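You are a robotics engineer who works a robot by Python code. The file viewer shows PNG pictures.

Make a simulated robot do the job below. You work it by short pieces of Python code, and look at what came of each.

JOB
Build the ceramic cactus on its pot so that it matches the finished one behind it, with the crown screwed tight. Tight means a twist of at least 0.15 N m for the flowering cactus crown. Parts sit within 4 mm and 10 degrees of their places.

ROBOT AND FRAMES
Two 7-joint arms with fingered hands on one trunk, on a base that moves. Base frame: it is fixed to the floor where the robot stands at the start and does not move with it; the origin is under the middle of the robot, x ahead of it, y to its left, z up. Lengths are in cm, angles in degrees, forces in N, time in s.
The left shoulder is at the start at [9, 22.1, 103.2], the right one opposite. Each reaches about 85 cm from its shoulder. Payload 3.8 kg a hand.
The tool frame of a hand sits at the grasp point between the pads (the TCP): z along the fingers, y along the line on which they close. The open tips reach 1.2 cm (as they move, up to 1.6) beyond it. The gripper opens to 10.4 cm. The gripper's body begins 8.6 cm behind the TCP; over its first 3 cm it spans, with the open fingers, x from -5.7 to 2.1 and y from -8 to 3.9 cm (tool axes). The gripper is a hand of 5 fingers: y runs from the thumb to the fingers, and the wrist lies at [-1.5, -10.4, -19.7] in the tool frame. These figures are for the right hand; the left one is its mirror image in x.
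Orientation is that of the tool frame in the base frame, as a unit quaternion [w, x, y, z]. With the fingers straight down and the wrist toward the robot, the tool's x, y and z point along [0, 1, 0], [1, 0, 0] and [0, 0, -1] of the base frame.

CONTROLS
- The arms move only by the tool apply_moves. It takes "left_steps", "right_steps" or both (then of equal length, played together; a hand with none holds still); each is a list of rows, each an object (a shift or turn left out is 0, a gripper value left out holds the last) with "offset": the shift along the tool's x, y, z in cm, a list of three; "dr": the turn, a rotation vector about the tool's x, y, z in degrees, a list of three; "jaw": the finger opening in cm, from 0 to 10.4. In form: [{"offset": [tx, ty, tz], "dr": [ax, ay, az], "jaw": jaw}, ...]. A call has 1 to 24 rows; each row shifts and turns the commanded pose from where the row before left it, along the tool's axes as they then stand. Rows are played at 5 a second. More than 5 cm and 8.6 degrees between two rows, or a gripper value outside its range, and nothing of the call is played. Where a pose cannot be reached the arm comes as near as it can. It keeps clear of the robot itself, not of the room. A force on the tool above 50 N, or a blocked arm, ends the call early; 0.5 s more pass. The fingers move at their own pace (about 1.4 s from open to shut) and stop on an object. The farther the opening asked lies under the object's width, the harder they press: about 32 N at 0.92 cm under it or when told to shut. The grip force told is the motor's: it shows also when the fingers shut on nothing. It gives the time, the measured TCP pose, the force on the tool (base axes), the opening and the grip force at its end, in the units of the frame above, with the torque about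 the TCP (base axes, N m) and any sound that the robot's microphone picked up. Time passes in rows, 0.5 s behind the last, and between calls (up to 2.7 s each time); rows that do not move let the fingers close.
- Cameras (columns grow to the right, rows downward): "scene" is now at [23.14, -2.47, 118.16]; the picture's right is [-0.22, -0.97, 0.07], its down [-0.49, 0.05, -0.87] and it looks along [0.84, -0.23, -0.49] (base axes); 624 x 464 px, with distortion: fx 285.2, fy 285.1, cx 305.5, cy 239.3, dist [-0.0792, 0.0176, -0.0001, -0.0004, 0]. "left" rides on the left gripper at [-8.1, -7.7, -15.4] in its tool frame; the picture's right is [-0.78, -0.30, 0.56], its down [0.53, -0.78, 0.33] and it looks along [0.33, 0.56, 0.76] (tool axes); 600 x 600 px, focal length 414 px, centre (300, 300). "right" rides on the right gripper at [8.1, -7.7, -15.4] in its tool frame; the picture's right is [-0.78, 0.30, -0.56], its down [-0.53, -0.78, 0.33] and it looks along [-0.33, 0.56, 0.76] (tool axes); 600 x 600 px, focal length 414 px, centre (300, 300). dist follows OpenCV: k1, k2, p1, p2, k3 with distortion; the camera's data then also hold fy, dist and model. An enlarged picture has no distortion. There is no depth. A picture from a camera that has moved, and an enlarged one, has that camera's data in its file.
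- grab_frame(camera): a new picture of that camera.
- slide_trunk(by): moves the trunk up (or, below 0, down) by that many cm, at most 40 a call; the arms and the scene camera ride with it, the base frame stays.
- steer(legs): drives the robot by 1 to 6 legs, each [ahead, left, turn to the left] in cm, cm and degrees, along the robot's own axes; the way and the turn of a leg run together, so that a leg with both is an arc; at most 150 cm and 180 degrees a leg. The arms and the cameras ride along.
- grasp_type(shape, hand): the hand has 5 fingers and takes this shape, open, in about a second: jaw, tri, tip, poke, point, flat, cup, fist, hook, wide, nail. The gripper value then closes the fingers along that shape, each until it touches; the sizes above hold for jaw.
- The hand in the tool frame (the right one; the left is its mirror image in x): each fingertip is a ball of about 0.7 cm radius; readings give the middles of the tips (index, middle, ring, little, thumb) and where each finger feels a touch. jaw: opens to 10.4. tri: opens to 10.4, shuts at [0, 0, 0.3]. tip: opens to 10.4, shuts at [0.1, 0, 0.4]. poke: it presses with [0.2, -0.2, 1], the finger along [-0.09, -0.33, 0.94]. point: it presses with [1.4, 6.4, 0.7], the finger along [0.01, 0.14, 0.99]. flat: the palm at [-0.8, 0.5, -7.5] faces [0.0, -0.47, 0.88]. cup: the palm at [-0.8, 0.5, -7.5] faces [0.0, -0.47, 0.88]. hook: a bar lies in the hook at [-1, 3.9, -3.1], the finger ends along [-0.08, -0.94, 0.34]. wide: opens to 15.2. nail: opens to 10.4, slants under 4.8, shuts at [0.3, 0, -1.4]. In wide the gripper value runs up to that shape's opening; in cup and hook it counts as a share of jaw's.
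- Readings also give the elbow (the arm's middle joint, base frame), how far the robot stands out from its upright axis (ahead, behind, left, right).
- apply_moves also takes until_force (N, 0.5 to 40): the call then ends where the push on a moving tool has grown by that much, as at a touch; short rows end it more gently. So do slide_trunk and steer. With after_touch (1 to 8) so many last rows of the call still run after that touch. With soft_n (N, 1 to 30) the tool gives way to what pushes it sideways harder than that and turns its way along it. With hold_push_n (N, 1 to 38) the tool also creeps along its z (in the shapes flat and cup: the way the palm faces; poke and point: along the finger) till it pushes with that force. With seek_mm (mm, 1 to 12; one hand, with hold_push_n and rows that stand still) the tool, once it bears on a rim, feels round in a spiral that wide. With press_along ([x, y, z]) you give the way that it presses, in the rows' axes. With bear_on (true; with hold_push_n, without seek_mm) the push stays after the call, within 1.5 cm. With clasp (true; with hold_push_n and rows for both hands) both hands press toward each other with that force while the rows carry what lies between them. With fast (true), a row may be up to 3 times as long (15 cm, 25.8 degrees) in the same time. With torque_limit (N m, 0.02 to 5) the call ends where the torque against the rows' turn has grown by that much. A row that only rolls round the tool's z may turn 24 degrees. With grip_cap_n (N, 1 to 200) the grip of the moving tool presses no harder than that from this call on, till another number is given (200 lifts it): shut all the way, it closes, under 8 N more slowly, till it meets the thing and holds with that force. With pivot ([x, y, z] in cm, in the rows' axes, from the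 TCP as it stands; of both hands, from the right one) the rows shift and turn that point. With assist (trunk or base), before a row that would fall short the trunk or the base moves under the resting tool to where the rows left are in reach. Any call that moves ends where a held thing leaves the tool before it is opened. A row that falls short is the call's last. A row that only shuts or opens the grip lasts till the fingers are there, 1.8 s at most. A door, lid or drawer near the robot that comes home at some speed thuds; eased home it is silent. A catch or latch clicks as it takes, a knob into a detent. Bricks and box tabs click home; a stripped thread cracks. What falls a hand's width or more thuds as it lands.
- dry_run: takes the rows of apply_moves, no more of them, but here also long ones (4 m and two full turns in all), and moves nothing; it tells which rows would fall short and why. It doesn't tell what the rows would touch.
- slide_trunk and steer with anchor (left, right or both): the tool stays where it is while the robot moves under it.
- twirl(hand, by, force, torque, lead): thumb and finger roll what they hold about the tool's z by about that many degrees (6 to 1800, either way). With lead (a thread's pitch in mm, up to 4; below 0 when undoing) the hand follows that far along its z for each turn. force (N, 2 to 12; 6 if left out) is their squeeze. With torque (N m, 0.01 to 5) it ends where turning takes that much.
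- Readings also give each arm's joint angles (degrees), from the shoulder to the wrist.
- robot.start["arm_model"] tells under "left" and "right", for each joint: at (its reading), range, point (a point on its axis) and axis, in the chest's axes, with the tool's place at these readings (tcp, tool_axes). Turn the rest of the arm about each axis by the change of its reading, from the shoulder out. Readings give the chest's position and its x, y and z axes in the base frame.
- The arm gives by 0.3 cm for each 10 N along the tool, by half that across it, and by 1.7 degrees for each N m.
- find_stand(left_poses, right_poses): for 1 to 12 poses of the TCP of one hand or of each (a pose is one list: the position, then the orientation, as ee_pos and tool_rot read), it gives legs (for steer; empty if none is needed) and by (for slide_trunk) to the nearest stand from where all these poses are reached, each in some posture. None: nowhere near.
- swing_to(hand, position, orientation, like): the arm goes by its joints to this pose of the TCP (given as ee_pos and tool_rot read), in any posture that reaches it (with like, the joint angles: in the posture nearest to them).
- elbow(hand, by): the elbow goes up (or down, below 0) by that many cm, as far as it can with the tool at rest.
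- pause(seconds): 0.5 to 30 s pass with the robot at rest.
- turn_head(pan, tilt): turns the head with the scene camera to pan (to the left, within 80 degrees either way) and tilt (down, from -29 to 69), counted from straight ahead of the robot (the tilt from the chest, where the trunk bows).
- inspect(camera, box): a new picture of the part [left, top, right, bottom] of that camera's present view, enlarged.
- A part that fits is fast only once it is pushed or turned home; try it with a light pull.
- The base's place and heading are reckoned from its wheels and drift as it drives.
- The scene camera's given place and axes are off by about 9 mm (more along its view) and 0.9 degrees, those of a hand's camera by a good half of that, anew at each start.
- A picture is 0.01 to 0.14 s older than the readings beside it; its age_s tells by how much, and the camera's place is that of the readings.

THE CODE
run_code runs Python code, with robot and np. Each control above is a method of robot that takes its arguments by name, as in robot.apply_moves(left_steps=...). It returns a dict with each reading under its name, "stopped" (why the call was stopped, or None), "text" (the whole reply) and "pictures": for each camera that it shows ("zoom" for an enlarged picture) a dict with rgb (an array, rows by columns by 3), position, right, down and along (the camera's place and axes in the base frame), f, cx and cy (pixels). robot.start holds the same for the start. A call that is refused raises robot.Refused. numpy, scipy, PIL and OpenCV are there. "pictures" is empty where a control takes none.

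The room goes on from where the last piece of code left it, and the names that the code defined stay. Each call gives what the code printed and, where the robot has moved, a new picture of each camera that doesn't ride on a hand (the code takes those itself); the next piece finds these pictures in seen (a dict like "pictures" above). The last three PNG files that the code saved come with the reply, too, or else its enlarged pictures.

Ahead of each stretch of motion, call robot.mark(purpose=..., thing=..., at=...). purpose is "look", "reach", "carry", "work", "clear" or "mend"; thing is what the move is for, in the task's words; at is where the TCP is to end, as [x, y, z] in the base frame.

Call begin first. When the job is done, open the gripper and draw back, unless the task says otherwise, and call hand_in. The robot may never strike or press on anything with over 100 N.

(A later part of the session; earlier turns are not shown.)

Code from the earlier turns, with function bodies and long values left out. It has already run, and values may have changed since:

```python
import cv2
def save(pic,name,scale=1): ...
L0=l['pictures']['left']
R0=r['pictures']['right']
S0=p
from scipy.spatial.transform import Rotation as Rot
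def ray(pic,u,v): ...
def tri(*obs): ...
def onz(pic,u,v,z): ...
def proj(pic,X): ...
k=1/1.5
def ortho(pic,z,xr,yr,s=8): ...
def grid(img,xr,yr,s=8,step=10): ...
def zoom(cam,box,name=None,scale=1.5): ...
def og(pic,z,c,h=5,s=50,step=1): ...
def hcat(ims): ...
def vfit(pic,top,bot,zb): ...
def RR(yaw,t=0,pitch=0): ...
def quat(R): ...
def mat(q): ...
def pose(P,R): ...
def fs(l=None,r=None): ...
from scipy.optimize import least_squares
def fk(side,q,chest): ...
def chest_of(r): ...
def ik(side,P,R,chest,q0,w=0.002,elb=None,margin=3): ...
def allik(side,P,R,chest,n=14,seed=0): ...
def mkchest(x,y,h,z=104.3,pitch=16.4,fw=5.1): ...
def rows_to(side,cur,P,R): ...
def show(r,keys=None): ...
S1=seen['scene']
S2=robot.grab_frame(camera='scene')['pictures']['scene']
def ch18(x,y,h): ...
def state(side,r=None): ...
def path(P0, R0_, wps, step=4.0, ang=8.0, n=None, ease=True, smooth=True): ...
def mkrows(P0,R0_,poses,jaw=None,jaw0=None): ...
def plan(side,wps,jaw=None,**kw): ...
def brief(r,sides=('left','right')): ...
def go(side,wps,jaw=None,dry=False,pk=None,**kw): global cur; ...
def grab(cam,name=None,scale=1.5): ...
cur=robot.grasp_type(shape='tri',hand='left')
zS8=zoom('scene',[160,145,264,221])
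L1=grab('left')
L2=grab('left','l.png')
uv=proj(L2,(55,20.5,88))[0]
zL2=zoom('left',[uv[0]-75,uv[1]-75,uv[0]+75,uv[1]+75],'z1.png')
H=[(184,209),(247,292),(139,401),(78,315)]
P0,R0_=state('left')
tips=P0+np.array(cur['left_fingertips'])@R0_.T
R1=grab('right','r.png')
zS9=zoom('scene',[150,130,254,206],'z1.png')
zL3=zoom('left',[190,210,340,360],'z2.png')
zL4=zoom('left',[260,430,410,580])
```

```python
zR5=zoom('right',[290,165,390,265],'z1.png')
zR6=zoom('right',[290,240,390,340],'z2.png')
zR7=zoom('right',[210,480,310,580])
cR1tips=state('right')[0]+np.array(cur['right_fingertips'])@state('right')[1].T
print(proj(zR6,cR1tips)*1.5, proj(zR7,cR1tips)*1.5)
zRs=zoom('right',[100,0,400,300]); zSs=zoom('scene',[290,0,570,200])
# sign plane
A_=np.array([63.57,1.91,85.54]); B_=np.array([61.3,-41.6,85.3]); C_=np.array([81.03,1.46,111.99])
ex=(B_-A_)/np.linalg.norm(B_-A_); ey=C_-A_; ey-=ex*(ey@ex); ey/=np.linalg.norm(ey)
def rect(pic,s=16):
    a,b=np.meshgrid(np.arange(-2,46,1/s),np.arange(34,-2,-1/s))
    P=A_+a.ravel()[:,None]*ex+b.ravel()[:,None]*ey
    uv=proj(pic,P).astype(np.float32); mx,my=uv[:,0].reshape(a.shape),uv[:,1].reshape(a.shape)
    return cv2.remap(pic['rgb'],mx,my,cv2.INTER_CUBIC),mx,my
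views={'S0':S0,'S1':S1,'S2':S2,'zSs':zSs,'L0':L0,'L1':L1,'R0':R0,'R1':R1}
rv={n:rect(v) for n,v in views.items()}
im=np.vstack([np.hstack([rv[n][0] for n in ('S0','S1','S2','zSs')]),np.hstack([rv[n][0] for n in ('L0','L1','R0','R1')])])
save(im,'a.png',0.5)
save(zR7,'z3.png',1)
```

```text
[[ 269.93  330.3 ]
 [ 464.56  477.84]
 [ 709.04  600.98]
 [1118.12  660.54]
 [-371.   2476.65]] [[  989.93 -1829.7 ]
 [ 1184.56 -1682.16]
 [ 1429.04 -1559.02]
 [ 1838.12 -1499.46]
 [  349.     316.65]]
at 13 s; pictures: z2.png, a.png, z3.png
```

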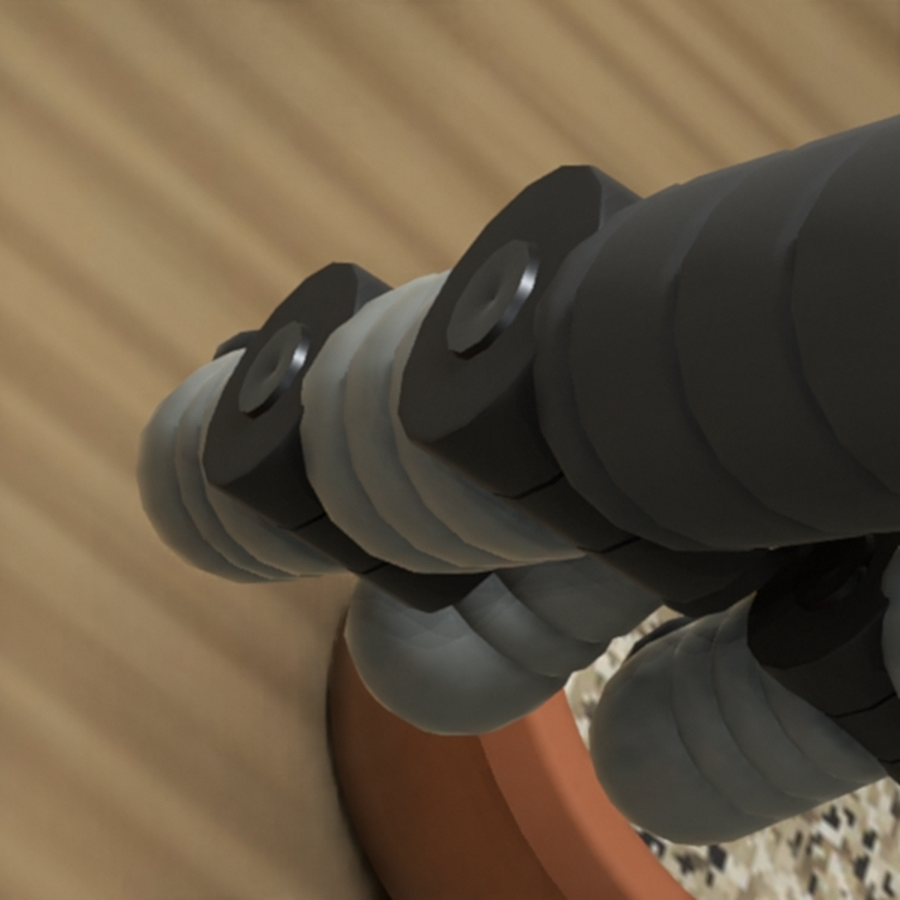

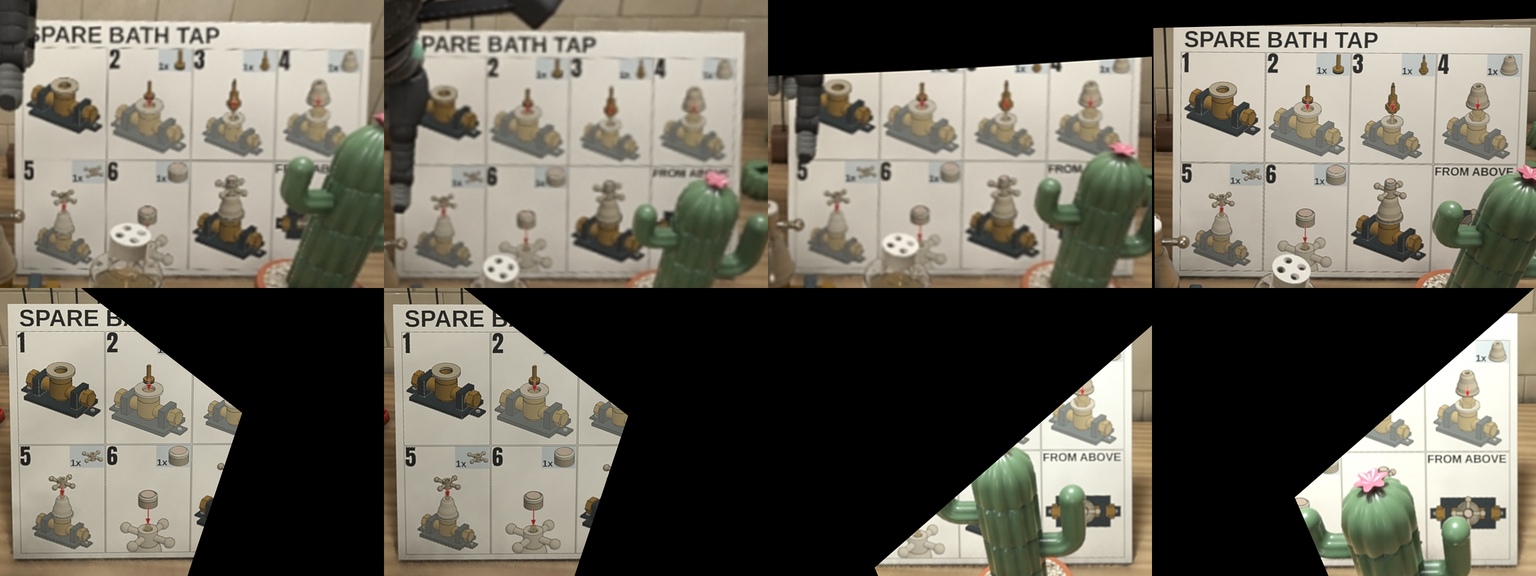

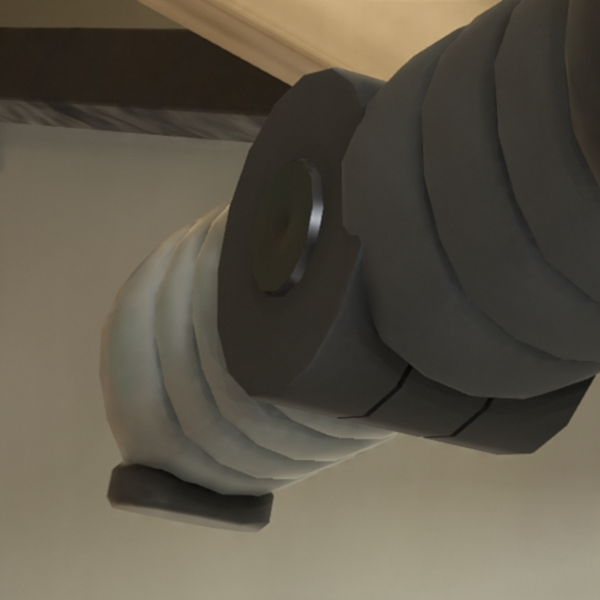

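```python
CAL={'scene':np.zeros(6),'left':np.zeros(6),'right':np.zeros(6)}
def corr(pic,cam,d=None,base=None):
    d=CAL[cam] if d is None else d
    M=np.array([pic['right'],pic['down'],pic['along']]).T
    U,_,Vt=np.linalg.svd(M); M=U@Vt
    Pn=np.array(pic['position'])+M@d[:3]; Mn=M@Rot.from_rotvec(np.radians(d[3:])).as_matrix()
    if base is not None:
        c0,b=base; Rz=Rot.from_euler('z',b[2],degrees=True).as_matrix()
        Pn=Rz@(Pn-c0)+c0+np.array([b[0],b[1],0]); Mn=Rz@Mn
    q=dict(pic); q.update(position=Pn,right=Mn[:,0],down=Mn[:,1],along=Mn[:,2]); return q
PIC={} # name -> (pic, cam, stand)
def reg(name,cam,stand): PIC[name]=(globals()[name],cam,stand)
for n in 'S0 S1 S2 zS1 zS2 zS3 zS4 zS5 zS6 zS7'.split(): reg(n,'scene',0)
for n in 'S3 S4 zS8 zS9 zSs'.split(): reg(n,'scene',1)
reg('L0','left',0)
for n in 'L1 L2 zL2 zL3 zL4'.split(): reg(n,'left',1)
for n in 'R0 zR1 zR2 zR3 zR4'.split(): reg(n,'right',0)
for n in 'R1 zR5 zR6 zR7 zRs'.split(): reg(n,'right',1)
OBS={} # point -> list of (picname,u,v,sigma_px)
def ob(pt,*lst,s=1.5,sg=1.5):
    for n,u,v in lst: OBS.setdefault(pt,[]).append((n,u/s,v/s,sg))
ob('h3A',('zS5',380,319),('zS7',395,285),('zS8',399,375),('zL2',139,401))
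ob('h3B',('zS5',432,338),('zS7',433,302),('zS8',437,398),('zL2',78,315))
ob('h3C',('zS5',333,406),('zS7',392,343),('zS8',393,444),('zL2',184,209))
ob('h3D',('zS5',278,389),('zS7',354,326),('zS8',352,422),('zL2',247,292))
ob('tip3',('zS5',664,93),('zS7',527,131),('zS8',546,199),('L2',389,662),sg=2)
ob('s1',('zS3',484,336),('zR4',263,582),('zS6',629,369))
ob('s2',('zS3',541,231),('zR4',488,459),('zS6',646,284))
ob('s3',('zS3',599,122),('zR4',738,322),('zS6',672,196))
ob('s0',('zS3',441,428),('zR4',80,691),('zS6',606,449))
ob('h1A',('zR3',305,291),('zS6',177,321)); ob('h1B',('zR3',415,369),('zS6',212,310)); ob('h1C',('zR3',401,430),('zS6',241,327)); ob('h1D',('zR3',294,357),('zS6',203,339))
ob('tip2',('zR1',714,436),('zS6',369,117),('zS3',143,148),('R1',653,317),sg=2)
ob('tipM',('zS3',165,310),('zR2',741,391),('zS6',229,510),('R1',247,276),sg=2)
ob('tapH',('zS2',417*1.5,125*1.5),('L0',481,600),('S2',578*.75,176*.75),sg=1)
# sign features by template matching in the rectified views
def gray(a): return cv2.cvtColor(a,cv2.COLOR_RGB2GRAY).astype(np.float32)
ref=gray(rv['zSs'][0]); mask=np.zeros(ref.shape,np.uint8); mask[70:530,70:730]=255; mask[320:,560:]=0; mask[470:,200:350]=0; mask[300:,:90]=0
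cs=cv2.goodFeaturesToTrack(cv2.GaussianBlur(ref,(0,0),2),45,0.03,35,mask=mask)[:,0].astype(int)
h=26
for i,(u,v) in enumerate(cs):
    T=cv2.GaussianBlur(ref,(0,0),1.5)[v-h:v+h+1,u-h:u+h+1]; lst=[]
    for n in views:
        G=cv2.GaussianBlur(gray(rv[n][0]),(0,0),1.2); u0,v0=max(0,u-h-45),max(0,v-h-45)
        W=G[v0:v+h+46,u0:u+h+46]; m=cv2.matchTemplate(W,T,cv2.TM_CCOEFF_NORMED); _,mx,_,(a,b)=cv2.minMaxLoc(m)
        if mx>0.92 and 0<a<m.shape[1]-1 and 0<b<m.shape[0]-1:
            da=(m[b,a-1]-m[b,a+1])/(2*(m[b,a-1]-2*m[b,a]+m[b,a+1])); db=(m[b-1,a]-m[b+1,a])/(2*(m[b-1,a]-2*m[b,a]+m[b+1,a]))
            x,y=u0+a+h+da,v0+b+h+db
            lst.append((n,float(cv2.getRectSubPix(rv[n][1],(1,1),(float(x),float(y)))[0,0])+0.5,float(cv2.getRectSubPix(rv[n][2],(1,1),(float(x),float(y)))[0,0])+0.5,0.7))
    if len(lst)>=3: OBS['sg%d'%i]=lst
print(len(OBS),{n:sum(o[0]==n for l in OBS.values() for o in l) for n in views})
KN=[] # known points: (picname, X, u, v, sigma)
def kn(n,X,u,v,sg,s=1.5): KN.append((n,np.array(X),u/s,v/s,sg))
kn('zL3',tips[0],492,505,5); kn('zL3',tips[1],330,609,5); kn('L2',tips[4],485,752,4)
kn('zS9',tips[0],405,470,5); kn('zS9',tips[1],482,418,6)
kn('zR6',cR1tips[0],255,467,7); kn('zR6',cR1tips[1],465,615,7); kn('zR6',cR1tips[2],705,735,7); kn('zR7',cR1tips[4],322,540,15)
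STANDS={0:np.zeros(3),1:np.array([11.5,0,0])}; FIX=1
def ba(verbose=True,bsig=None):
    global PTS,BASE
    cams=['scene','left','right']; names=list(OBS); st=[s for s in STANDS if s!=FIX]
    X0=[tri(*[(corr(PIC[n][0],PIC[n][1]),u,v) for n,u,v,_ in OBS[p_]])[0] for p_ in names]
    by={}
    for j,p_ in enumerate(names):
        for n,u,v,sg in OBS[p_]: by.setdefault(n,[]).append((j,u,v,sg))
    nb=18+3*len(st)
    def f(x,full=False):
        X=x[nb:].reshape(-1,3); e=[]; info={}
        cp={}
        for n in set(by)|{a[0] for a in KN}:
            pic,cam,s=PIC[n]; i=cams.index(cam)
            cp[n]=corr(pic,cam,x[6*i:6*i+6],None if s==FIX else (STANDS[s],x[18+3*st.index(s):21+3*st.index(s)]))
        for n in sorted(by):
            a=np.array(by[n]); r_=(proj(cp[n],X[a[:,0].astype(int)])-a[:,1:3]); info[n]=np.sqrt((r_**2).mean()).round(2); e.append((r_/a[:,3:4]).ravel())
        for n,Xk,u,v,sg in KN:
            r_=proj(cp[n],Xk)[0]-(u,v); e.append(r_/sg); info.setdefault('kn',[]).append((n,r_.round(1).tolist()))
        e.append(x[:6]/np.array([.6,.6,1.2,.7,.7,.7])); e.append(x[6:12]/np.array([.5,.5,.7,.5,.5,.5])); e.append(x[12:18]/np.array([.5,.5,.7,.5,.5,.5]))
        for i,s in enumerate(st): e.append(x[18+3*i:21+3*i]/(bsig or {}).get(s,np.array([.4,.3,.3])))
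        return info if full else np.concatenate(e)
    x0=np.concatenate([CAL[c] for c in cams]+[np.zeros(3*len(st))]+X0)
    s=least_squares(f,x0,loss='soft_l1',f_scale=1.5,max_nfev=30)
    for i,c in enumerate(cams): CAL[c]=s.x[6*i:6*i+6]
    BASE={q:s.x[18+3*i:21+3*i] for i,q in enumerate(st)}
    PTS={n:s.x[nb:].reshape(-1,3)[j] for j,n in enumerate(names)}
    sd=np.sqrt(np.diag(np.linalg.inv(s.jac.T@s.jac)))
    if verbose:
        print(CAL,BASE); print('sd',sd[:nb]); print(f(s.x,True))
        for j,n in enumerate(names):
            if not n.startswith('sg'): print(n,PTS[n],sd[nb+3*j:nb+3*j+3])
ba()
```

```text
59 {'S0': 38, 'S1': 34, 'S2': 36, 'zSs': 43, 'L0': 32, 'L1': 30, 'R0': 6, 'R1': 14}
{'scene': array([ 0.33, -0.39,  0.81,  0.29,  0.23, -0.73]), 'left': array([ 0.9 , -0.04,  1.2 ,  0.45,  0.56, -0.68]), 'right': array([-0.19, -1.  , -0.02, -0.45,  0.53, -0.45])} {0: array([-0.18, -0.09, -0.04])}
sd [0.11 0.08 0.03 0.06 0.08 0.04 0.16 0.13 0.13 0.3  0.28 0.16 0.08 0.1  0.16 0.2  0.13 0.14 0.02 0.09 0.07]
{'L0': np.float64(11.74), 'L1': np.float64(10.62), 'L2': np.float64(1.35), 'R0': np.float64(15.09), 'R1': np.float64(12.42), 'S0': np.float64(2.65), 'S1': np.float64(1.75), 'S2': np.float64(5.6), 'zL2': np.float64(0.37), 'zR1': np.float64(0.86), 'zR2': np.float64(1.23), 'zR3': np.float64(0.64), 'zR4': np.float64(0.59), 'zS2': np.float64(0.86), 'zS3': np.float64(1.94), 'zS5': np.float64(1.65), 'zS6': np.float64(3.8), 'zS7': np.float64(0.75), 'zS8': np.float64(2.5), 'zSs': np.float64(6.02), 'kn': [('zL3', [-19.4, 2.5]), ('zL3', [-17.9, 0.6]), ('L2', [-11.6, 2.8]), ('zS9', [-0.4, -18.1]), ('zS9', [1.1, -15.7]), ('zR6', [7.8, 3.0]), ('zR6', [-4.2, -0.2]), ('zR6', [-2.8, 1.6]), ('zR7', [14.4, -19.3])]}
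h3A [54.73 18.85 89.69] [0.04 0.06 0.14]
h3B [54.16 17.88 89.71] [0.04 0.06 0.14]
h3C [52.84 18.64 89.74] [0.04 0.06 0.14]
h3D [53.4  19.6  89.71] [0.04 0.06 0.14]
tip3 [58.72 16.02 90.73] [0.11 0.08 0.17]
s1 [ 65.58 -63.21  94.36] [0.19 0.22 0.17]
s2 [ 65.62 -63.33  98.54] [0.19 0.21 0.14]
s3 [ 65.75 -63.53 102.63] [0.19 0.2  0.11]
s0 [ 65.42 -63.15  90.55] [0.2  0.24 0.2 ]
h1A [ 80.72 -52.06  87.72] [1.25 0.38 0.88]
h1B [ 81.99 -54.89  87.21] [1.35 0.47 0.93]
h1C [ 79.74 -54.89  87.6 ] [1.38 0.48 0.98]
h1D [ 79.05 -52.36  87.71] [1.36 0.42 0.98]
tip2 [ 89.74 -69.46  92.34] [0.56 0.44 0.32]
tipM [ 53.05 -35.   102.62] [0.11 0.09 0.11]
tapH [ 56.86   2.61 100.41] [0.14 0.1  0.15]
at 13 s; pictures: none, as the robot has not moved
```

```python
def cpic(n):
    pic,cam,s=PIC[n]; return corr(pic,cam,None,None if s==FIX else (STANDS[s],BASE[s]))
for it in range(3):
    nd=0
    for p_ in list(OBS):
        if not p_.startswith('sg'): continue
        keep=[o for o in OBS[p_] if np.linalg.norm(proj(cpic(o[0]),PTS[p_])[0]-o[1:3])<(4,2,1.5)[it]]
        nd+=len(OBS[p_])-len(keep)
        if len(keep)>=3: OBS[p_]=keep
        else: del OBS[p_]
    print('dropped',nd); ba(verbose=(it==2))
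print(len(OBS),{n:sum(o[0]==n for l in OBS.values() for o in l) for n in views})
```

```text
dropped 71
dropped 0
dropped 0
{'scene': array([ 0.25, -0.66,  0.78,  0.33,  0.33, -0.62]), 'left': array([ 0.69, -0.04,  1.07,  0.35,  0.5 , -0.02]), 'right': array([ 0.04, -0.59,  0.24,  0.6 ,  0.08, -0.08])} {0: array([-0.14,  0.05, -0.15])}
sd [0.09 0.06 0.03 0.05 0.07 0.03 0.1  0.13 0.11 0.29 0.22 0.14 0.06 0.08 0.13 0.16 0.12 0.12 0.02 0.08 0.06]
{'L0': np.float64(0.21), 'L1': np.float64(0.18), 'L2': np.float64(0.99), 'R0': np.float64(0.62), 'R1': np.float64(0.59), 'S0': np.float64(0.12), 'S1': np.float64(0.1), 'S2': np.float64(0.22), 'zL2': np.float64(0.42), 'zR1': np.float64(1.18), 'zR2': np.float64(0.82), 'zR3': np.float64(0.25), 'zR4': np.float64(0.41), 'zS2': np.float64(0.36), 'zS3': np.float64(0.9), 'zS5': np.float64(0.62), 'zS6': np.float64(1.09), 'zS7': np.float64(0.63), 'zS8': np.float64(1.24), 'zSs': np.float64(0.14), 'kn': [('zL3', [-0.4, 1.4]), ('zL3', [2.0, 0.2]), ('L2', [-3.5, 0.0]), ('zS9', [-1.1, -6.2]), ('zS9', [0.3, -4.0]), ('zR6', [3.6, 0.8]), ('zR6', [-5.3, -0.4]), ('zR6', [-0.5, 2.0]), ('zR7', [-0.3, 0.9])]}
h3A [54.9  18.8  90.05] [0.04 0.05 0.09]
h3B [54.33 17.83 90.08] [0.04 0.05 0.09]
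h3C [53.03 18.59 90.09] [0.04 0.04 0.09]
h3D [53.58 19.56 90.07] [0.04 0.05 0.09]
tip3 [58.81 15.92 91.14] [0.1  0.07 0.12]
s1 [ 64.77 -62.12  95.18] [0.17 0.18 0.13]
s2 [ 64.92 -62.39  99.15] [0.16 0.17 0.11]
s3 [ 65.04 -62.66 103.12] [0.16 0.17 0.09]
s0 [ 64.62 -61.99  91.5 ] [0.17 0.19 0.15]
h1A [ 78.17 -50.74  89.94] [0.34 0.19 0.25]
h1B [ 79.21 -53.36  89.55] [0.37 0.22 0.27]
h1C [ 77.01 -53.36  89.94] [0.34 0.21 0.26]
h1D [ 76.5  -51.02  89.97] [0.33 0.19 0.25]
tip2 [ 87.63 -67.65  93.7 ] [0.41 0.35 0.24]
tipM [ 53.03 -34.87 102.93] [0.1  0.09 0.09]
tapH [ 56.71   2.62 100.9 ] [0.13 0.07 0.12]
48 {'S0': 27, 'S1': 26, 'S2': 21, 'zSs': 29, 'L0': 21, 'L1': 20, 'R0': 1, 'R1': 7}
at 13 s; pictures: none, as the robot has not moved
```

```python
G=np.array([53.96,18.70,89.15])
robot.mark(purpose='reach',thing='short-arm cactus ring',at=G.tolist())
go('left',[((G[0],G[1],93),RR(-135)),(G,RR(-135))],pk=dict(step=2.5),until_force=6)
if cur['stopped'] is None:
    cur=robot.apply_moves(left_steps=[{'jaw':0}],grip_cap_n=12); brief(cur,('left',)); print(cur['left_fingertips'])
L3=grab('left','l.png'); cL3=cur
uv=proj(corr(L3,'left'),(G[0],G[1],90.07))[0]
zL5=zoom('left',[uv[0]-90,uv[1]-90,uv[0]+90,uv[1]+90],'z1.png')
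```

```text
t 16.4 stopped: None base [11.23, 0.03, 0.0] out [56.9, 35.2, 48.6, 52.8]
  left [53.93, 18.69, 89.01] yaw -134.9 z [ 0. -0. -1.] F [0.4, 0.4, -0.1] T [-0.01, -0.02, -0.01] w 7.93 g 0.1 elb [33.72, 41.17, 111.66] q [59.8, 45.3, -65.3, 83.5, 103.5, -94.2, -101.0]
  | left joints allow a turn about the tool's z of: [90.0, -240.0]
t 18.1 stopped: None base [11.23, 0.03, 0.0] out [56.8, 35.2, 48.6, 52.8]
  left [53.9, 18.66, 89.04] yaw -135.0 z [ 0. -0. -1.] F [-0.6, -0.7, 0.5] T [-0.02, 0.0, -0.02] w 4.86 g 9.5 elb [33.66, 40.9, 111.67] q [59.8, 45.3, -65.3, 83.5, 103.5, -94.2, -101.0]
  | left_mean force: [-0.18, -0.32, 0.12]
  | left_touch: [[-0.58, 2.37, 0.44], -, -, -, [0.01, -2.76, 0.32]]
  | right_mean force: [0.05, 0.12, -0.09]
  | left joints allow a turn about the tool's z of: [90.0, -240.0]
[[-0.99, 2.92, 0.31], [0.93, 3.05, 0.47], [2.43, -0.67, -5.44], [3.66, -0.79, -6.21], [-0.03, -3.39, 0.28]]
at 18 s; pictures: scene, l.png, z1.png
```

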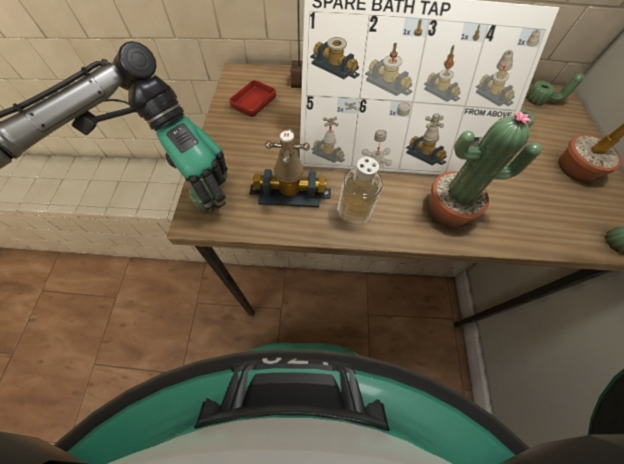

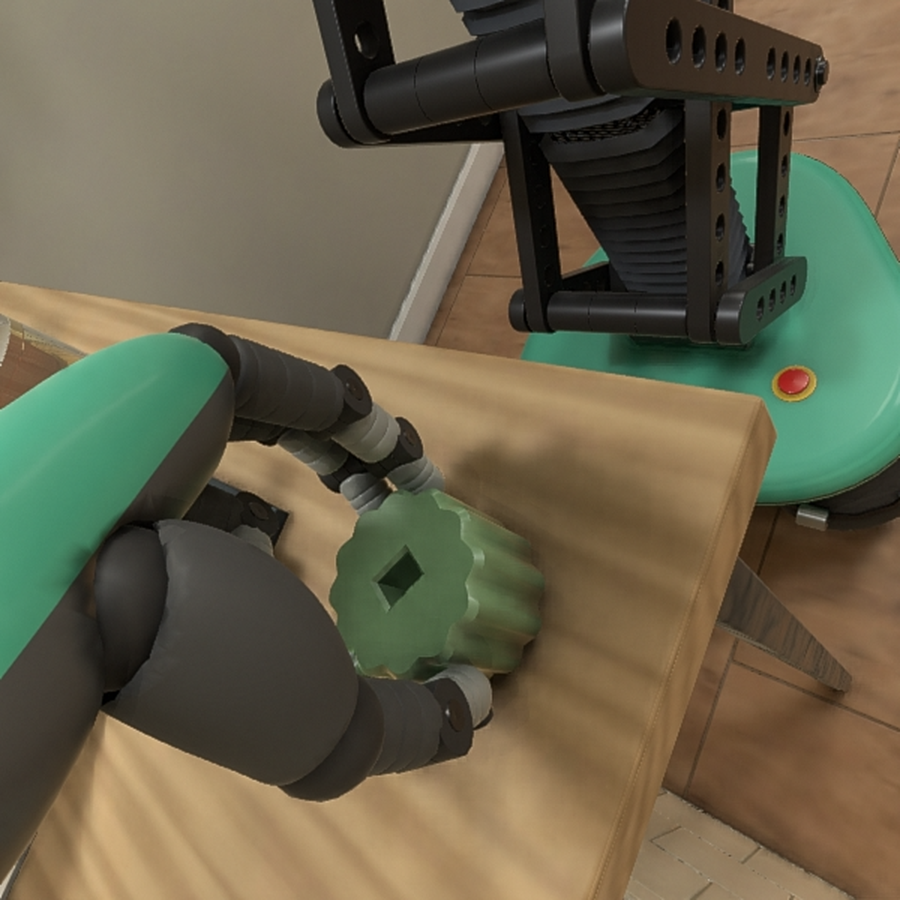

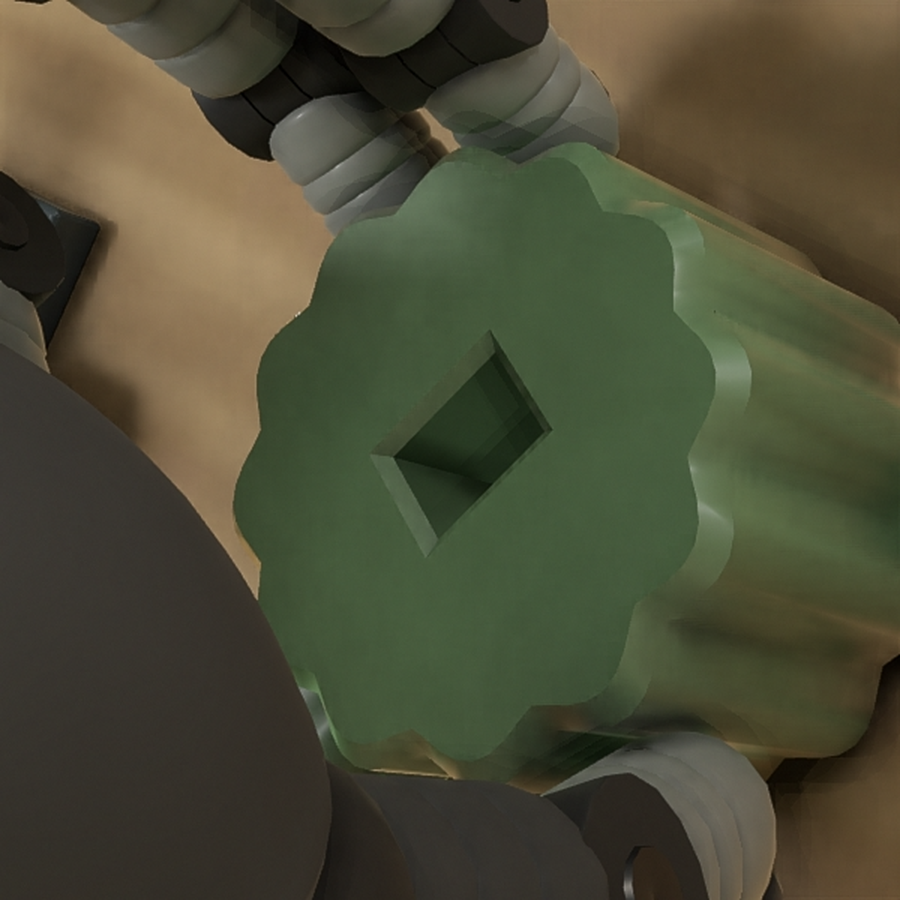

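```python
def holepose(pic,cam,pts,z,s=1.5):
    q=corr(pic,cam); P=np.array([onz(q,u/s,v/s,z) for u,v in pts])
    d=(P[0]-P[3])+(P[1]-P[2])
    return P.mean(0),np.degrees(np.arctan2(d[1],d[0])),np.linalg.norm(d)/2,(np.linalg.norm(P[0]-P[1])+np.linalg.norm(P[2]-P[3]))/2
print(holepose(zL5,'left',[(427,558),(370,454),(490,330),(552,429)],90.07))
cur=robot.apply_moves(left_steps=[{'jaw':0}],grip_cap_n=20); brief(cur,('left',)); print(cur['left_fingertips'])
zL6=zoom('left',[uv[0]-90,uv[1]-90,uv[0]+90,uv[1]+90],'z1.png')
```

```text
(array([53.88, 18.76, 90.07]), np.float64(-30.117314307105847), np.float64(1.4991078144367809), np.float64(1.1096512742827502))
t 18.8 stopped: None base [11.23, 0.03, 0.0] out [56.8, 35.2, 48.6, 52.8]
  left [53.91, 18.67, 89.02] yaw -135.0 z [ 0. -0. -1.] F [-1.2, 0.0, 1.0] T [-0.04, -0.02, -0.02] w 4.27 g 20.3 elb [33.66, 40.9, 111.67] q [59.8, 45.3, -65.3, 83.5, 103.5, -94.2, -101.0]
  | left_mean force: [-0.17, -0.35, 0.16]
  | left_touch: [[-0.8, 2.44, 0.45], [0.86, 2.59, 0.44], -, -, [-0.01, -2.62, 0.3]]
  | right_mean force: [0.19, 0.22, -0.15]
  | left joints allow a turn about the tool's z of: [90.0, -240.0]
[[-0.73, 2.78, 0.46], [0.84, 2.89, 0.43], [2.48, -0.77, -6.07], [3.61, -0.76, -6.71], [-0.04, -3.08, 0.32]]
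at 19 s; pictures: scene, z1.png
```

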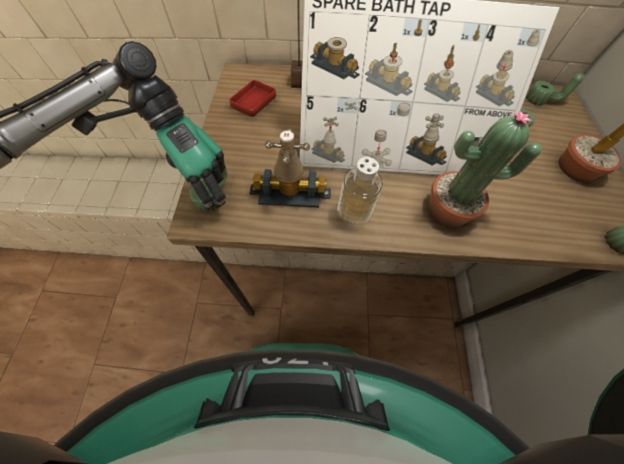

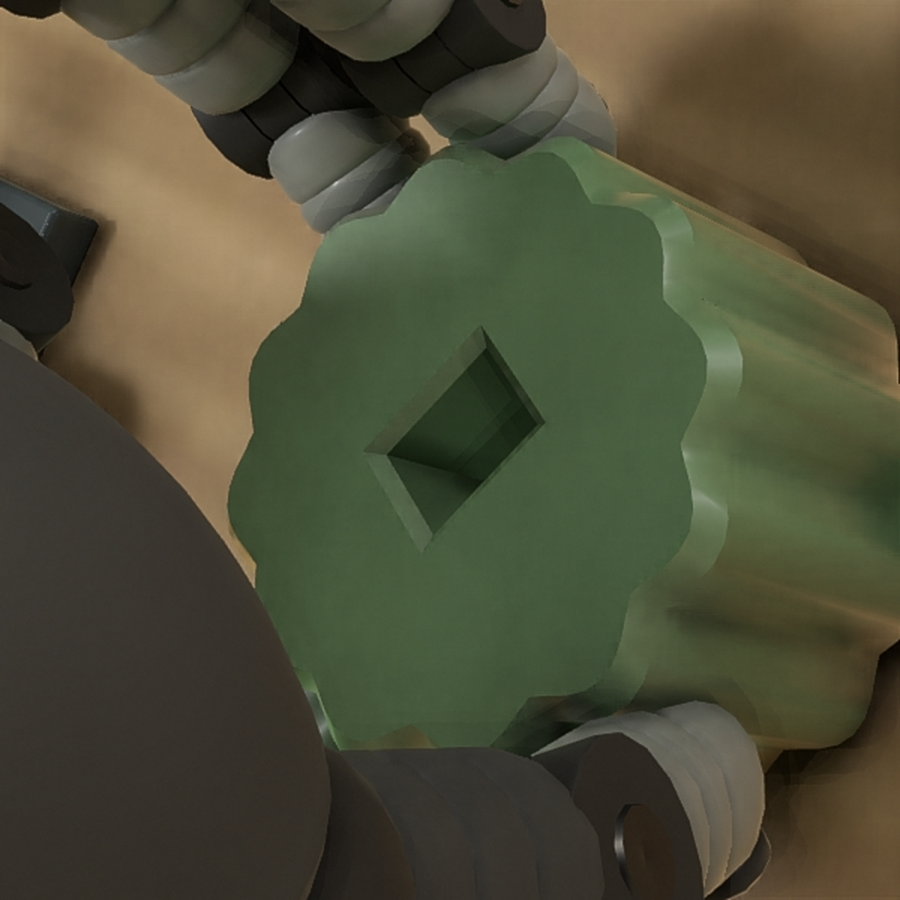

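```python
cL6=cur
c3,a3,_,_=holepose(zL6,'left',[(423,551),(363,450),(482,325),(546,423)],90.07); print(c3,a3)
P0,R0_=state('left'); ring3_t=R0_.T@(c3-P0); print(ring3_t)
cl2,cl3=corr(L2,'left'),corr(L3,'left')
for nm,a,b in (('bar right end',(380,168),(326,113)),('bar left link hole',(684,126),(674,41)),('link rear',(812,122),(822,72)),('low bar end',(537,333),(517,310)),('estop',(789,398),(794,382)),('table corner',(753,444),(762,398)),('leg foot',(835,678),(843,686))):
    print(nm,tri((cl2,a[0]*k,a[1]*k),(cl3,b[0]*k,b[1]*k)))
xr=(30,115); yr=(-95,40)
grid(ortho(cpic('S2'),86.1,xr,yr),xr,yr).save('a.png'); grid(ortho(cpic('R0'),86.1,xr,yr),xr,yr).save('b.png')
r0=cpic('R0'); print('baseboard',onz(r0,328*k,572*k,0), onz(r0,163*k,895*k,0))
s2=cpic('S2'); print(onz(s2,450,256,0),onz(s2,472,400,0),'leg',onz(s2,452,300,0))
print('wall corner',tri((cpic('zR4'),588*k,264*k),(cpic('zS6'),396*k,148*k)), onz(cpic('zR4'),597*k,205*k,86.1))
print('sign top right',tri((cpic('S0'),432.5,130),(cpic('R1'),593*k,20*k)), 'flower M',tri((cpic('zS6'),80*k,372*k),(cpic('R1'),160*k,88*k)))
```

```text
[53.87 18.71 90.07] -29.75030708460489
[-0.06 -0.   -1.05]
bar right end (array([ 23.18, -12.98,  80.11]), [0.1, 0.1])
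bar left link hole (array([20.26, 13.09, 76.38]), [0.03, 0.03])
link rear (array([-4.55, 13.25, 48.63]), [0.03, 0.03])
low bar end (array([ 24.47, -10.38,  51.63]), [0.04, 0.04])
estop (array([23.06, 15.42, 35.59]), [0.08, 0.08])
table corner (array([46.17, 25.55, 86.61]), [0.0, 0.0])
leg foot (array([ 49.76,  20.5 , -42.42]), [0.23, 0.23])
baseboard [ 69.94 -75.57   0.  ] [  9.3 -73.1   0. ]
[ 68.71 -76.4    0.  ] [  1.94 -72.33   0.  ] leg [ 45.46 -72.33   0.  ]
wall corner (array([ 96.69, -78.05,  84.88]), [0.42, 0.42]) [ 95.84 -76.38  86.1 ]
sign top right (array([ 76.14, -41.88, 112.42]), [0.06, 0.06]) flower M (array([ 53.36, -29.33, 108.39]), [0.02, 0.02])
at 19 s; pictures: a.png, b.png
```

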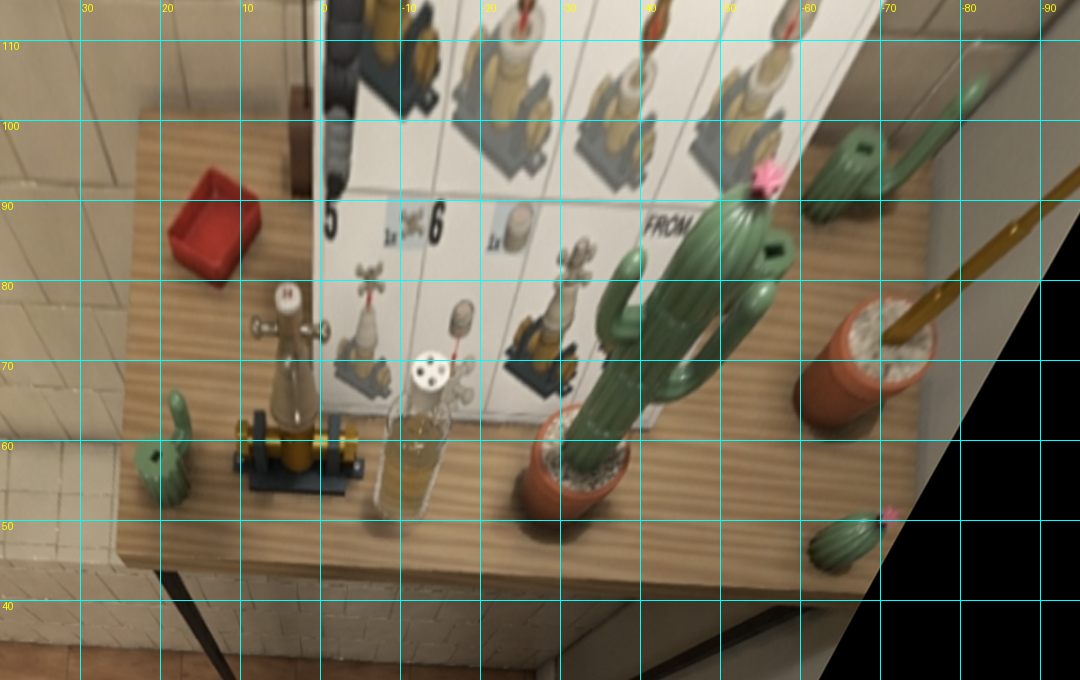

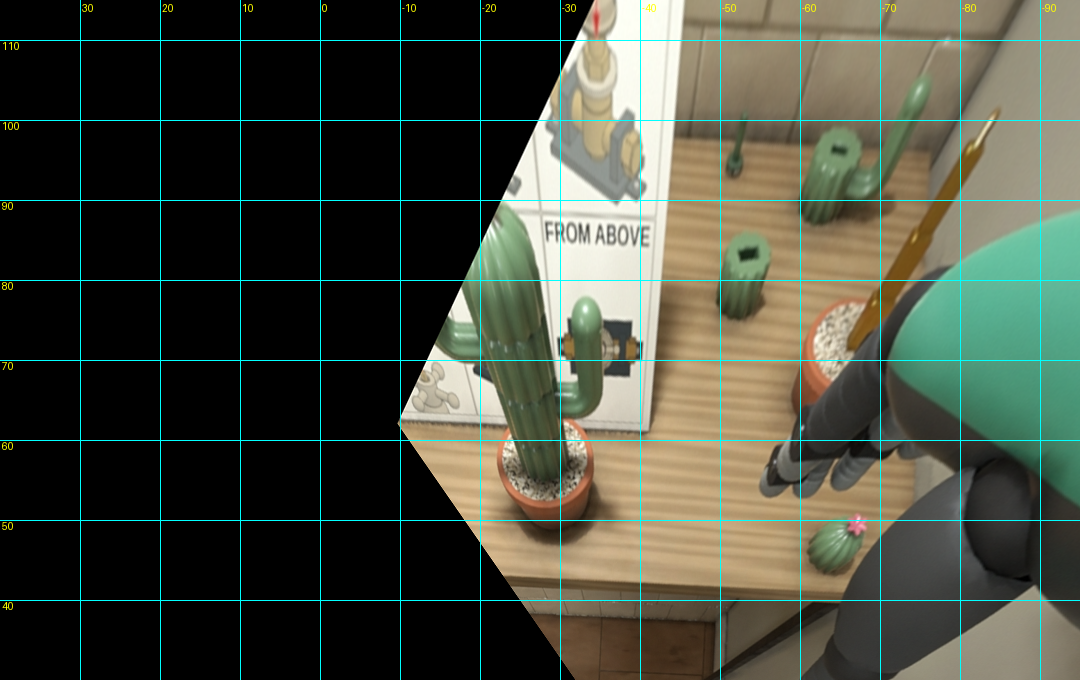

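```python
def simik(side,q,poses,chest):
    out=[]; q=np.array(q,float)
    for P,R in poses:
        q,e,pts=ik(side,np.array(P),R,chest,q,w=0.004,margin=0.5); out.append((q.copy(),e,pts))
    return out
ch=chest_of(cur)
ps=path(np.array([53.64,-1.15,112.07]),RR(0),[((54,12,108),RR(-70)),((55,20.5,97),RR(-135))])
o=simik('left',[85.5,23.5,-67.8,118.2,53.3,-108.2,80.4],ps,ch); print(o[-1][0],o[-1][2][3],'real [67.1, 47.6, -63.1, 84.8, 108.8, -101.6, -97.5] [34.0, 41.96, 114.82]')
ps=path(np.array([55,20.5,97]),RR(-135),[((G[0],G[1],93),RR(-135)),(G,RR(-135))],step=2.5)
o=simik('left',[67.1, 47.6, -63.1, 84.8, 108.8, -101.6, -97.5],ps,ch); print(o[-1][0],o[-1][2][3],'real [59.8, 45.3, -65.3, 83.5, 103.5, -94.2, -101.0] [33.72, 41.17, 111.66]')
# elbow circle for right-hand key poses
def circle(side,P,R,chest):
    res=[]
    W=np.array(P)+R@np.array([1.49 if side=='left' else -1.49,-10.44,-19.73]); S=fk(side,np.zeros(7),chest)[2][1]
    d=W-S; L=np.linalg.norm(d); d/=L; dn=np.array([0,0,-1.]); dn-=d*(dn@d); dn/=np.linalg.norm(dn); out=np.cross(d,dn)*(-1 if side=='right' else 1)
    if (out[1]>0)==(side=='right'): out=-out
    q0=np.array([40,20,30,90,0,-80,0.]) if side=='right' else np.array([70,20,-50,90,40,-90,60.])
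    a=(29.3**2-32.9**2+L*L)/(2*L); r_=np.sqrt(max(29.3**2-a*a,1))
    for sw in (0,20,40,60):
        E=S+a*d+r_*(np.cos(np.radians(sw))*dn+np.sin(np.radians(sw))*out)
        q,e,pts=ik(side,np.array(P,float),R,chest,q0,w=0.0003,elb=E); q0=q
        print('   sw',sw,'err %.2f'%e,q.round(0),'elb',pts[3].round(0),'L %.0f'%L)
for nm,P,R in (('pick1',(77.6,-52.1,89),RR(-42,30)),('over1',(65.3,-63.2,109),RR(-55,30)),('seat1',(65.3,-63.2,94),RR(-55,30)),('pick2',(88.3,-61.8,89.2),RR(5)),('over2',(65.3,-63.2,109),RR(14)),('crown',(46,-63.5,87.5),RR(-30))):
    print(nm); circle('right',P,R,ch18(23,-24,0))
```

```text
[  63.83   46.31  -58.2    84.71  106.08 -103.73  -96.69] [ 34.12  41.5  113.79] real [67.1, 47.6, -63.1, 84.8, 108.8, -101.6, -97.5] [34.0, 41.96, 114.82]
[  60.66   45.25  -66.57   83.15  104.09  -93.68 -101.14] [ 33.77  40.95 112.12] real [59.8, 45.3, -65.3, 83.5, 103.5, -94.2, -101.0] [33.72, 41.17, 111.66]
pick1
   sw 0 err 0.00 [ 10.   1.  11. 108.   2. -69.  41.] elb [ 32. -47.  94.] L 41
   sw 20 err 0.00 [  8.  18.   1. 108.   9. -67.  57.] elb [ 31. -55.  96.] L 41
   sw 40 err 0.00 [ 10.  35. -11. 108.  15. -64.  74.] elb [ 31. -62.  99.] L 41
   sw 60 err 0.00 [ 17.  51. -26. 108.  20. -59.  90.] elb [ 33. -68. 105.] L 41
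over1
   sw 0 err 0.00 [  21.   10.   30.  136.    8. -110.   39.] elb [ 37. -53.  97.] L 29
   sw 20 err 0.00 [  11.   27.   28.  136.   23. -106.   57.] elb [ 32. -61.  98.] L 29
   sw 40 err 0.00 [ -0.  44.  29. 136.  35. -97.  73.] elb [ 27. -67. 103.] L 29
   sw 60 err 0.00 [-18.  60.  38. 136.  45. -86.  86.] elb [ 23. -72. 110.] L 29
seat1
   sw 0 err 0.00 [ -1.  -3.  31. 131.   7. -80.  36.] elb [ 26. -46.  94.] L 31
   sw 20 err 0.00 [-10.  14.  26. 131.  14. -77.  53.] elb [ 22. -54.  95.] L 31
   sw 40 err 0.00 [-18.  31.  23. 131.  20. -72.  70.] elb [ 19. -62.  99.] L 31
   sw 60 err 0.00 [-28.  49.  22. 131.  24. -65.  87.] elb [ 18. -69. 106.] L 31
pick2
   sw 0 err 0.00 [ 47.  13.  14.  58.  15. -69. -25.] elb [ 47. -54. 104.] L 57
   sw 20 err 0.00 [ 46.  23.  -3.  58.  29. -66. -16.] elb [ 46. -58. 105.] L 57
   sw 40 err 0.00 [ 48.  33. -21.  58.  43. -60.  -8.] elb [ 45. -61. 107.] L 57
   sw 60 err 0.00 [ 55.  42. -43.  58.  57. -53.  -1.] elb [ 45. -64. 110.] L 57
over2
   sw 0 err 0.01 [  24.   35.   26.  118.   50. -112.  -10.] elb [ 36. -64. 102.] L 37
   sw 20 err 0.00 [  24.   35.   26.  118.   51. -112.  -10.] elb [ 36. -64. 102.] L 37
   sw 40 err 0.00 [ 14.  52.  24. 118.  65. -98.  -1.] elb [ 31. -70. 106.] L 37
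   sw 60 err 0.00 [ -2.  68.  29. 118.  76. -83.   4.] elb [ 27. -74. 113.] L 37
crown
   sw 0 err 2.71 [-16. -19.  50. 141.  19. -84. -19.] elb [ 18. -39.  96.] L 23
   sw 20 err 2.71 [-30.  -6.  43. 141.  25. -78.  -4.] elb [ 12. -45.  97.] L 23
   sw 40 err 2.70 [-42.   8.  39. 141.  29. -70.  12.] elb [  7. -52. 101.] L 23
   sw 60 err 2.70 [-54.  23.  38. 141.  31. -61.  28.] elb [  5. -59. 107.] L 23
at 19 s; pictures: none, as the robot has not moved
```

```python
STEM=np.array([65.3,-63.2,104.4])
def wally(x): return -74.3-0.045*(x-10)
def segd(a,b,p_):
    t=np.clip((p_-a)@(b-a)/((b-a)@(b-a)),0,1); return np.linalg.norm(a+t*(b-a)-p_)
def simrep(side,q,P,R,wps,chest,label='',**kw):
    ps=path(P,R,wps,**kw); o=simik(side,q,ps,chest)
    E=np.array([a[2][3] for a in o]); W=np.array([a[2][5] for a in o])
    print(label,'n',len(ps),'maxerr %.2f'%max(a[1] for a in o),'q',o[-1][0].round(0),'elb',E[-1].round(0),'elbow-wall %.1f'%min(E[:,1]-wally(E[:,0])),'wrist-wall %.1f'%min(W[:,1]-wally(W[:,0])),'forearm-stem %.1f'%min(segd(e,w,STEM) for e,w in zip(E,W)),'arm-model %.1f'%min(min(segd(a[2][3],a[2][5],np.array([53.4,-29.3,108.4])),segd(a[2][3],a[2][1],np.array([53.4,-29.3,108.4]))) for a in o),'minElbZ %.0f'%E[:,2].min(),'j6min %.0f'%min(a[0][5] for a in o))
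    return o[-1][0],np.array(wps[-1][0],float),wps[-1][1]
ch=chest_of(cur)
sL=simrep('left',cur['left_joint angles'],*state('left'),[((53.9,18.7,97),RR(-135)),((52,18,116),RR(-50))],ch,'Lcarry')
sR=simrep('right',cur['right_joint angles'],*state('right'),[((55,-37,115),RR(-42,30))],ch,'Rready')
for B in ((23,-17,0),(23,-21,0)):
    print(B); c=ch18(*B); s=(sR[0],sR[1]+np.array([B[0]-11.3,B[1],0]),sR[2])
    s=simrep('right',*s,[((77.6,-52.1,98),RR(-42,30)),((77.6,-52.1,89),RR(-42,30))],c,'pick1')
    s=simrep('right',*s,[((77.6,-52.1,98),RR(-42,30)),((70,-57,110),RR(-50,30)),((65.3,-63.2,109),RR(-55,30))],c,'over1')
    s=simrep('right',*s,[((65.3,-63.2,94.3),RR(-55,30))],c,'seat1')
    s=simrep('right',*s,[((65.3,-63.2,109),RR(-55,30)),((80,-61,108),RR(-10,5)),((88.3,-61.8,99),RR(3))],c,'hover2')
    s=simrep('right',*s,[((88.3,-61.8,89.2),RR(3))],c,'pick2')
    s=simrep('right',*s,[((87,-61.8,100),RR(3)),((76,-62,110),RR(8)),((65.3,-63.2,109),RR(12))],c,'over2')
    s=simrep('right',*s,[((65.3,-63.2,98.3),RR(12))],c,'seat2')
```

```text
Lcarry n 14 maxerr 0.00 q [ 78.  71. -50. 123.  98. -77.   3.] elb [ 26.  49. 122.] elbow-wall 116.6 wrist-wall 101.6 forearm-stem 88.5 arm-model 55.1 minElbZ 112 j6min -99
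Rready n 8 maxerr 0.00 q [-51.  77.  74. 131.  68. -72.  82.] elb [ 12. -51. 120.] elbow-wall 23.2 wrist-wall 28.9 forearm-stem 44.7 arm-model 28.2 minElbZ 115 j6min -82
(23, -17, 0)
pick1 n 9 maxerr 0.00 q [-65. 114.  34. 103.  24. -32. 138.] elb [ 39. -65. 125.] elbow-wall 6.6 wrist-wall 21.1 forearm-stem 10.2 arm-model 25.8 minElbZ 121 j6min -69
over1 n 9 maxerr 0.00 q [-34.  62.  54. 127.  54. -75.  78.] elb [ 20. -66. 113.] elbow-wall 6.7 wrist-wall 15.1 forearm-stem 10.7 arm-model 25.7 minElbZ 113 j6min -75
seat1 n 5 maxerr 0.00 q [-38.  55.  35. 123.  35. -55.  83.] elb [ 17. -64. 110.] elbow-wall 9.0 wrist-wall 15.1 forearm-stem 16.5 arm-model 32.0 minElbZ 110 j6min -72
hover2 n 15 maxerr 0.01 q [-65. 135.  35.  54. 136. -33. -14.] elb [ 47. -59. 129.] elbow-wall 6.7 wrist-wall 13.5 forearm-stem 17.4 arm-model 31.0 minElbZ 110 j6min -73
pick2 n 4 maxerr 2.68 q [-65. 144.  12.  63. 163. -11. -24.] elb [ 49. -56. 129.] elbow-wall 18.4 wrist-wall 13.5 forearm-stem 10.6 arm-model 29.9 minElbZ 129 j6min -30
over2 n 11 maxerr 1.61 q [ 11. 134. -30. 109. 153. -29. -35.] elb [ 26. -61. 142.] elbow-wall 13.8 wrist-wall 9.5 forearm-stem 11.8 arm-model 30.0 minElbZ 129 j6min -29
seat2 n 4 maxerr 0.00 q [ -1. 124. -31. 109. 148. -16. -38.] elb [ 29. -64. 138.] elbow-wall 11.1 wrist-wall 9.5 forearm-stem 17.2 arm-model 32.8 minElbZ 138 j6min -26
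(23, -21, 0)
pick1 n 9 maxerr 0.00 q [-65. 120.  33. 106.  23. -36. 145.] elb [ 41. -68. 126.] elbow-wall 2.6 wrist-wall 17.5 forearm-stem 10.1 arm-model 25.8 minElbZ 121 j6min -69
over1 n 9 maxerr 0.00 q [-29.  63.  49. 133.  50. -79.  85.] elb [ 21. -70. 113.] elbow-wall 2.8 wrist-wall 15.1 forearm-stem 10.7 arm-model 25.7 minElbZ 113 j6min -79
seat1 n 5 maxerr 0.00 q [-35.  55.  29. 128.  29. -59.  89.] elb [ 18. -68. 109.] elbow-wall 5.0 wrist-wall 15.1 forearm-stem 16.5 arm-model 32.0 minElbZ 109 j6min -76
hover2 n 15 maxerr 0.01 q [-65. 133.  42.  61. 120. -33.   0.] elb [ 47. -63. 129.] elbow-wall 2.8 wrist-wall 13.5 forearm-stem 17.4 arm-model 32.2 minElbZ 110 j6min -76
pick2 n 4 maxerr 1.82 q [-65. 146.  13.  65. 163. -10. -22.] elb [ 50. -59. 129.] elbow-wall 13.7 wrist-wall 13.5 forearm-stem 10.6 arm-model 31.9 minElbZ 129 j6min -29
over2 n 11 maxerr 0.71 q [  9. 138. -28. 115. 154. -24. -31.] elb [ 26. -64. 144.] elbow-wall 11.5 wrist-wall 9.5 forearm-stem 12.1 arm-model 31.9 minElbZ 129 j6min -25
seat2 n 4 maxerr 0.00 q [ -5. 130. -27. 115. 150.  -9. -34.] elb [ 31. -66. 140.] elbow-wall 8.9 wrist-wall 9.5 forearm-stem 17.2 arm-model 34.2 minElbZ 140 j6min -21
at 19 s; pictures: none, as the robot has not moved
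```

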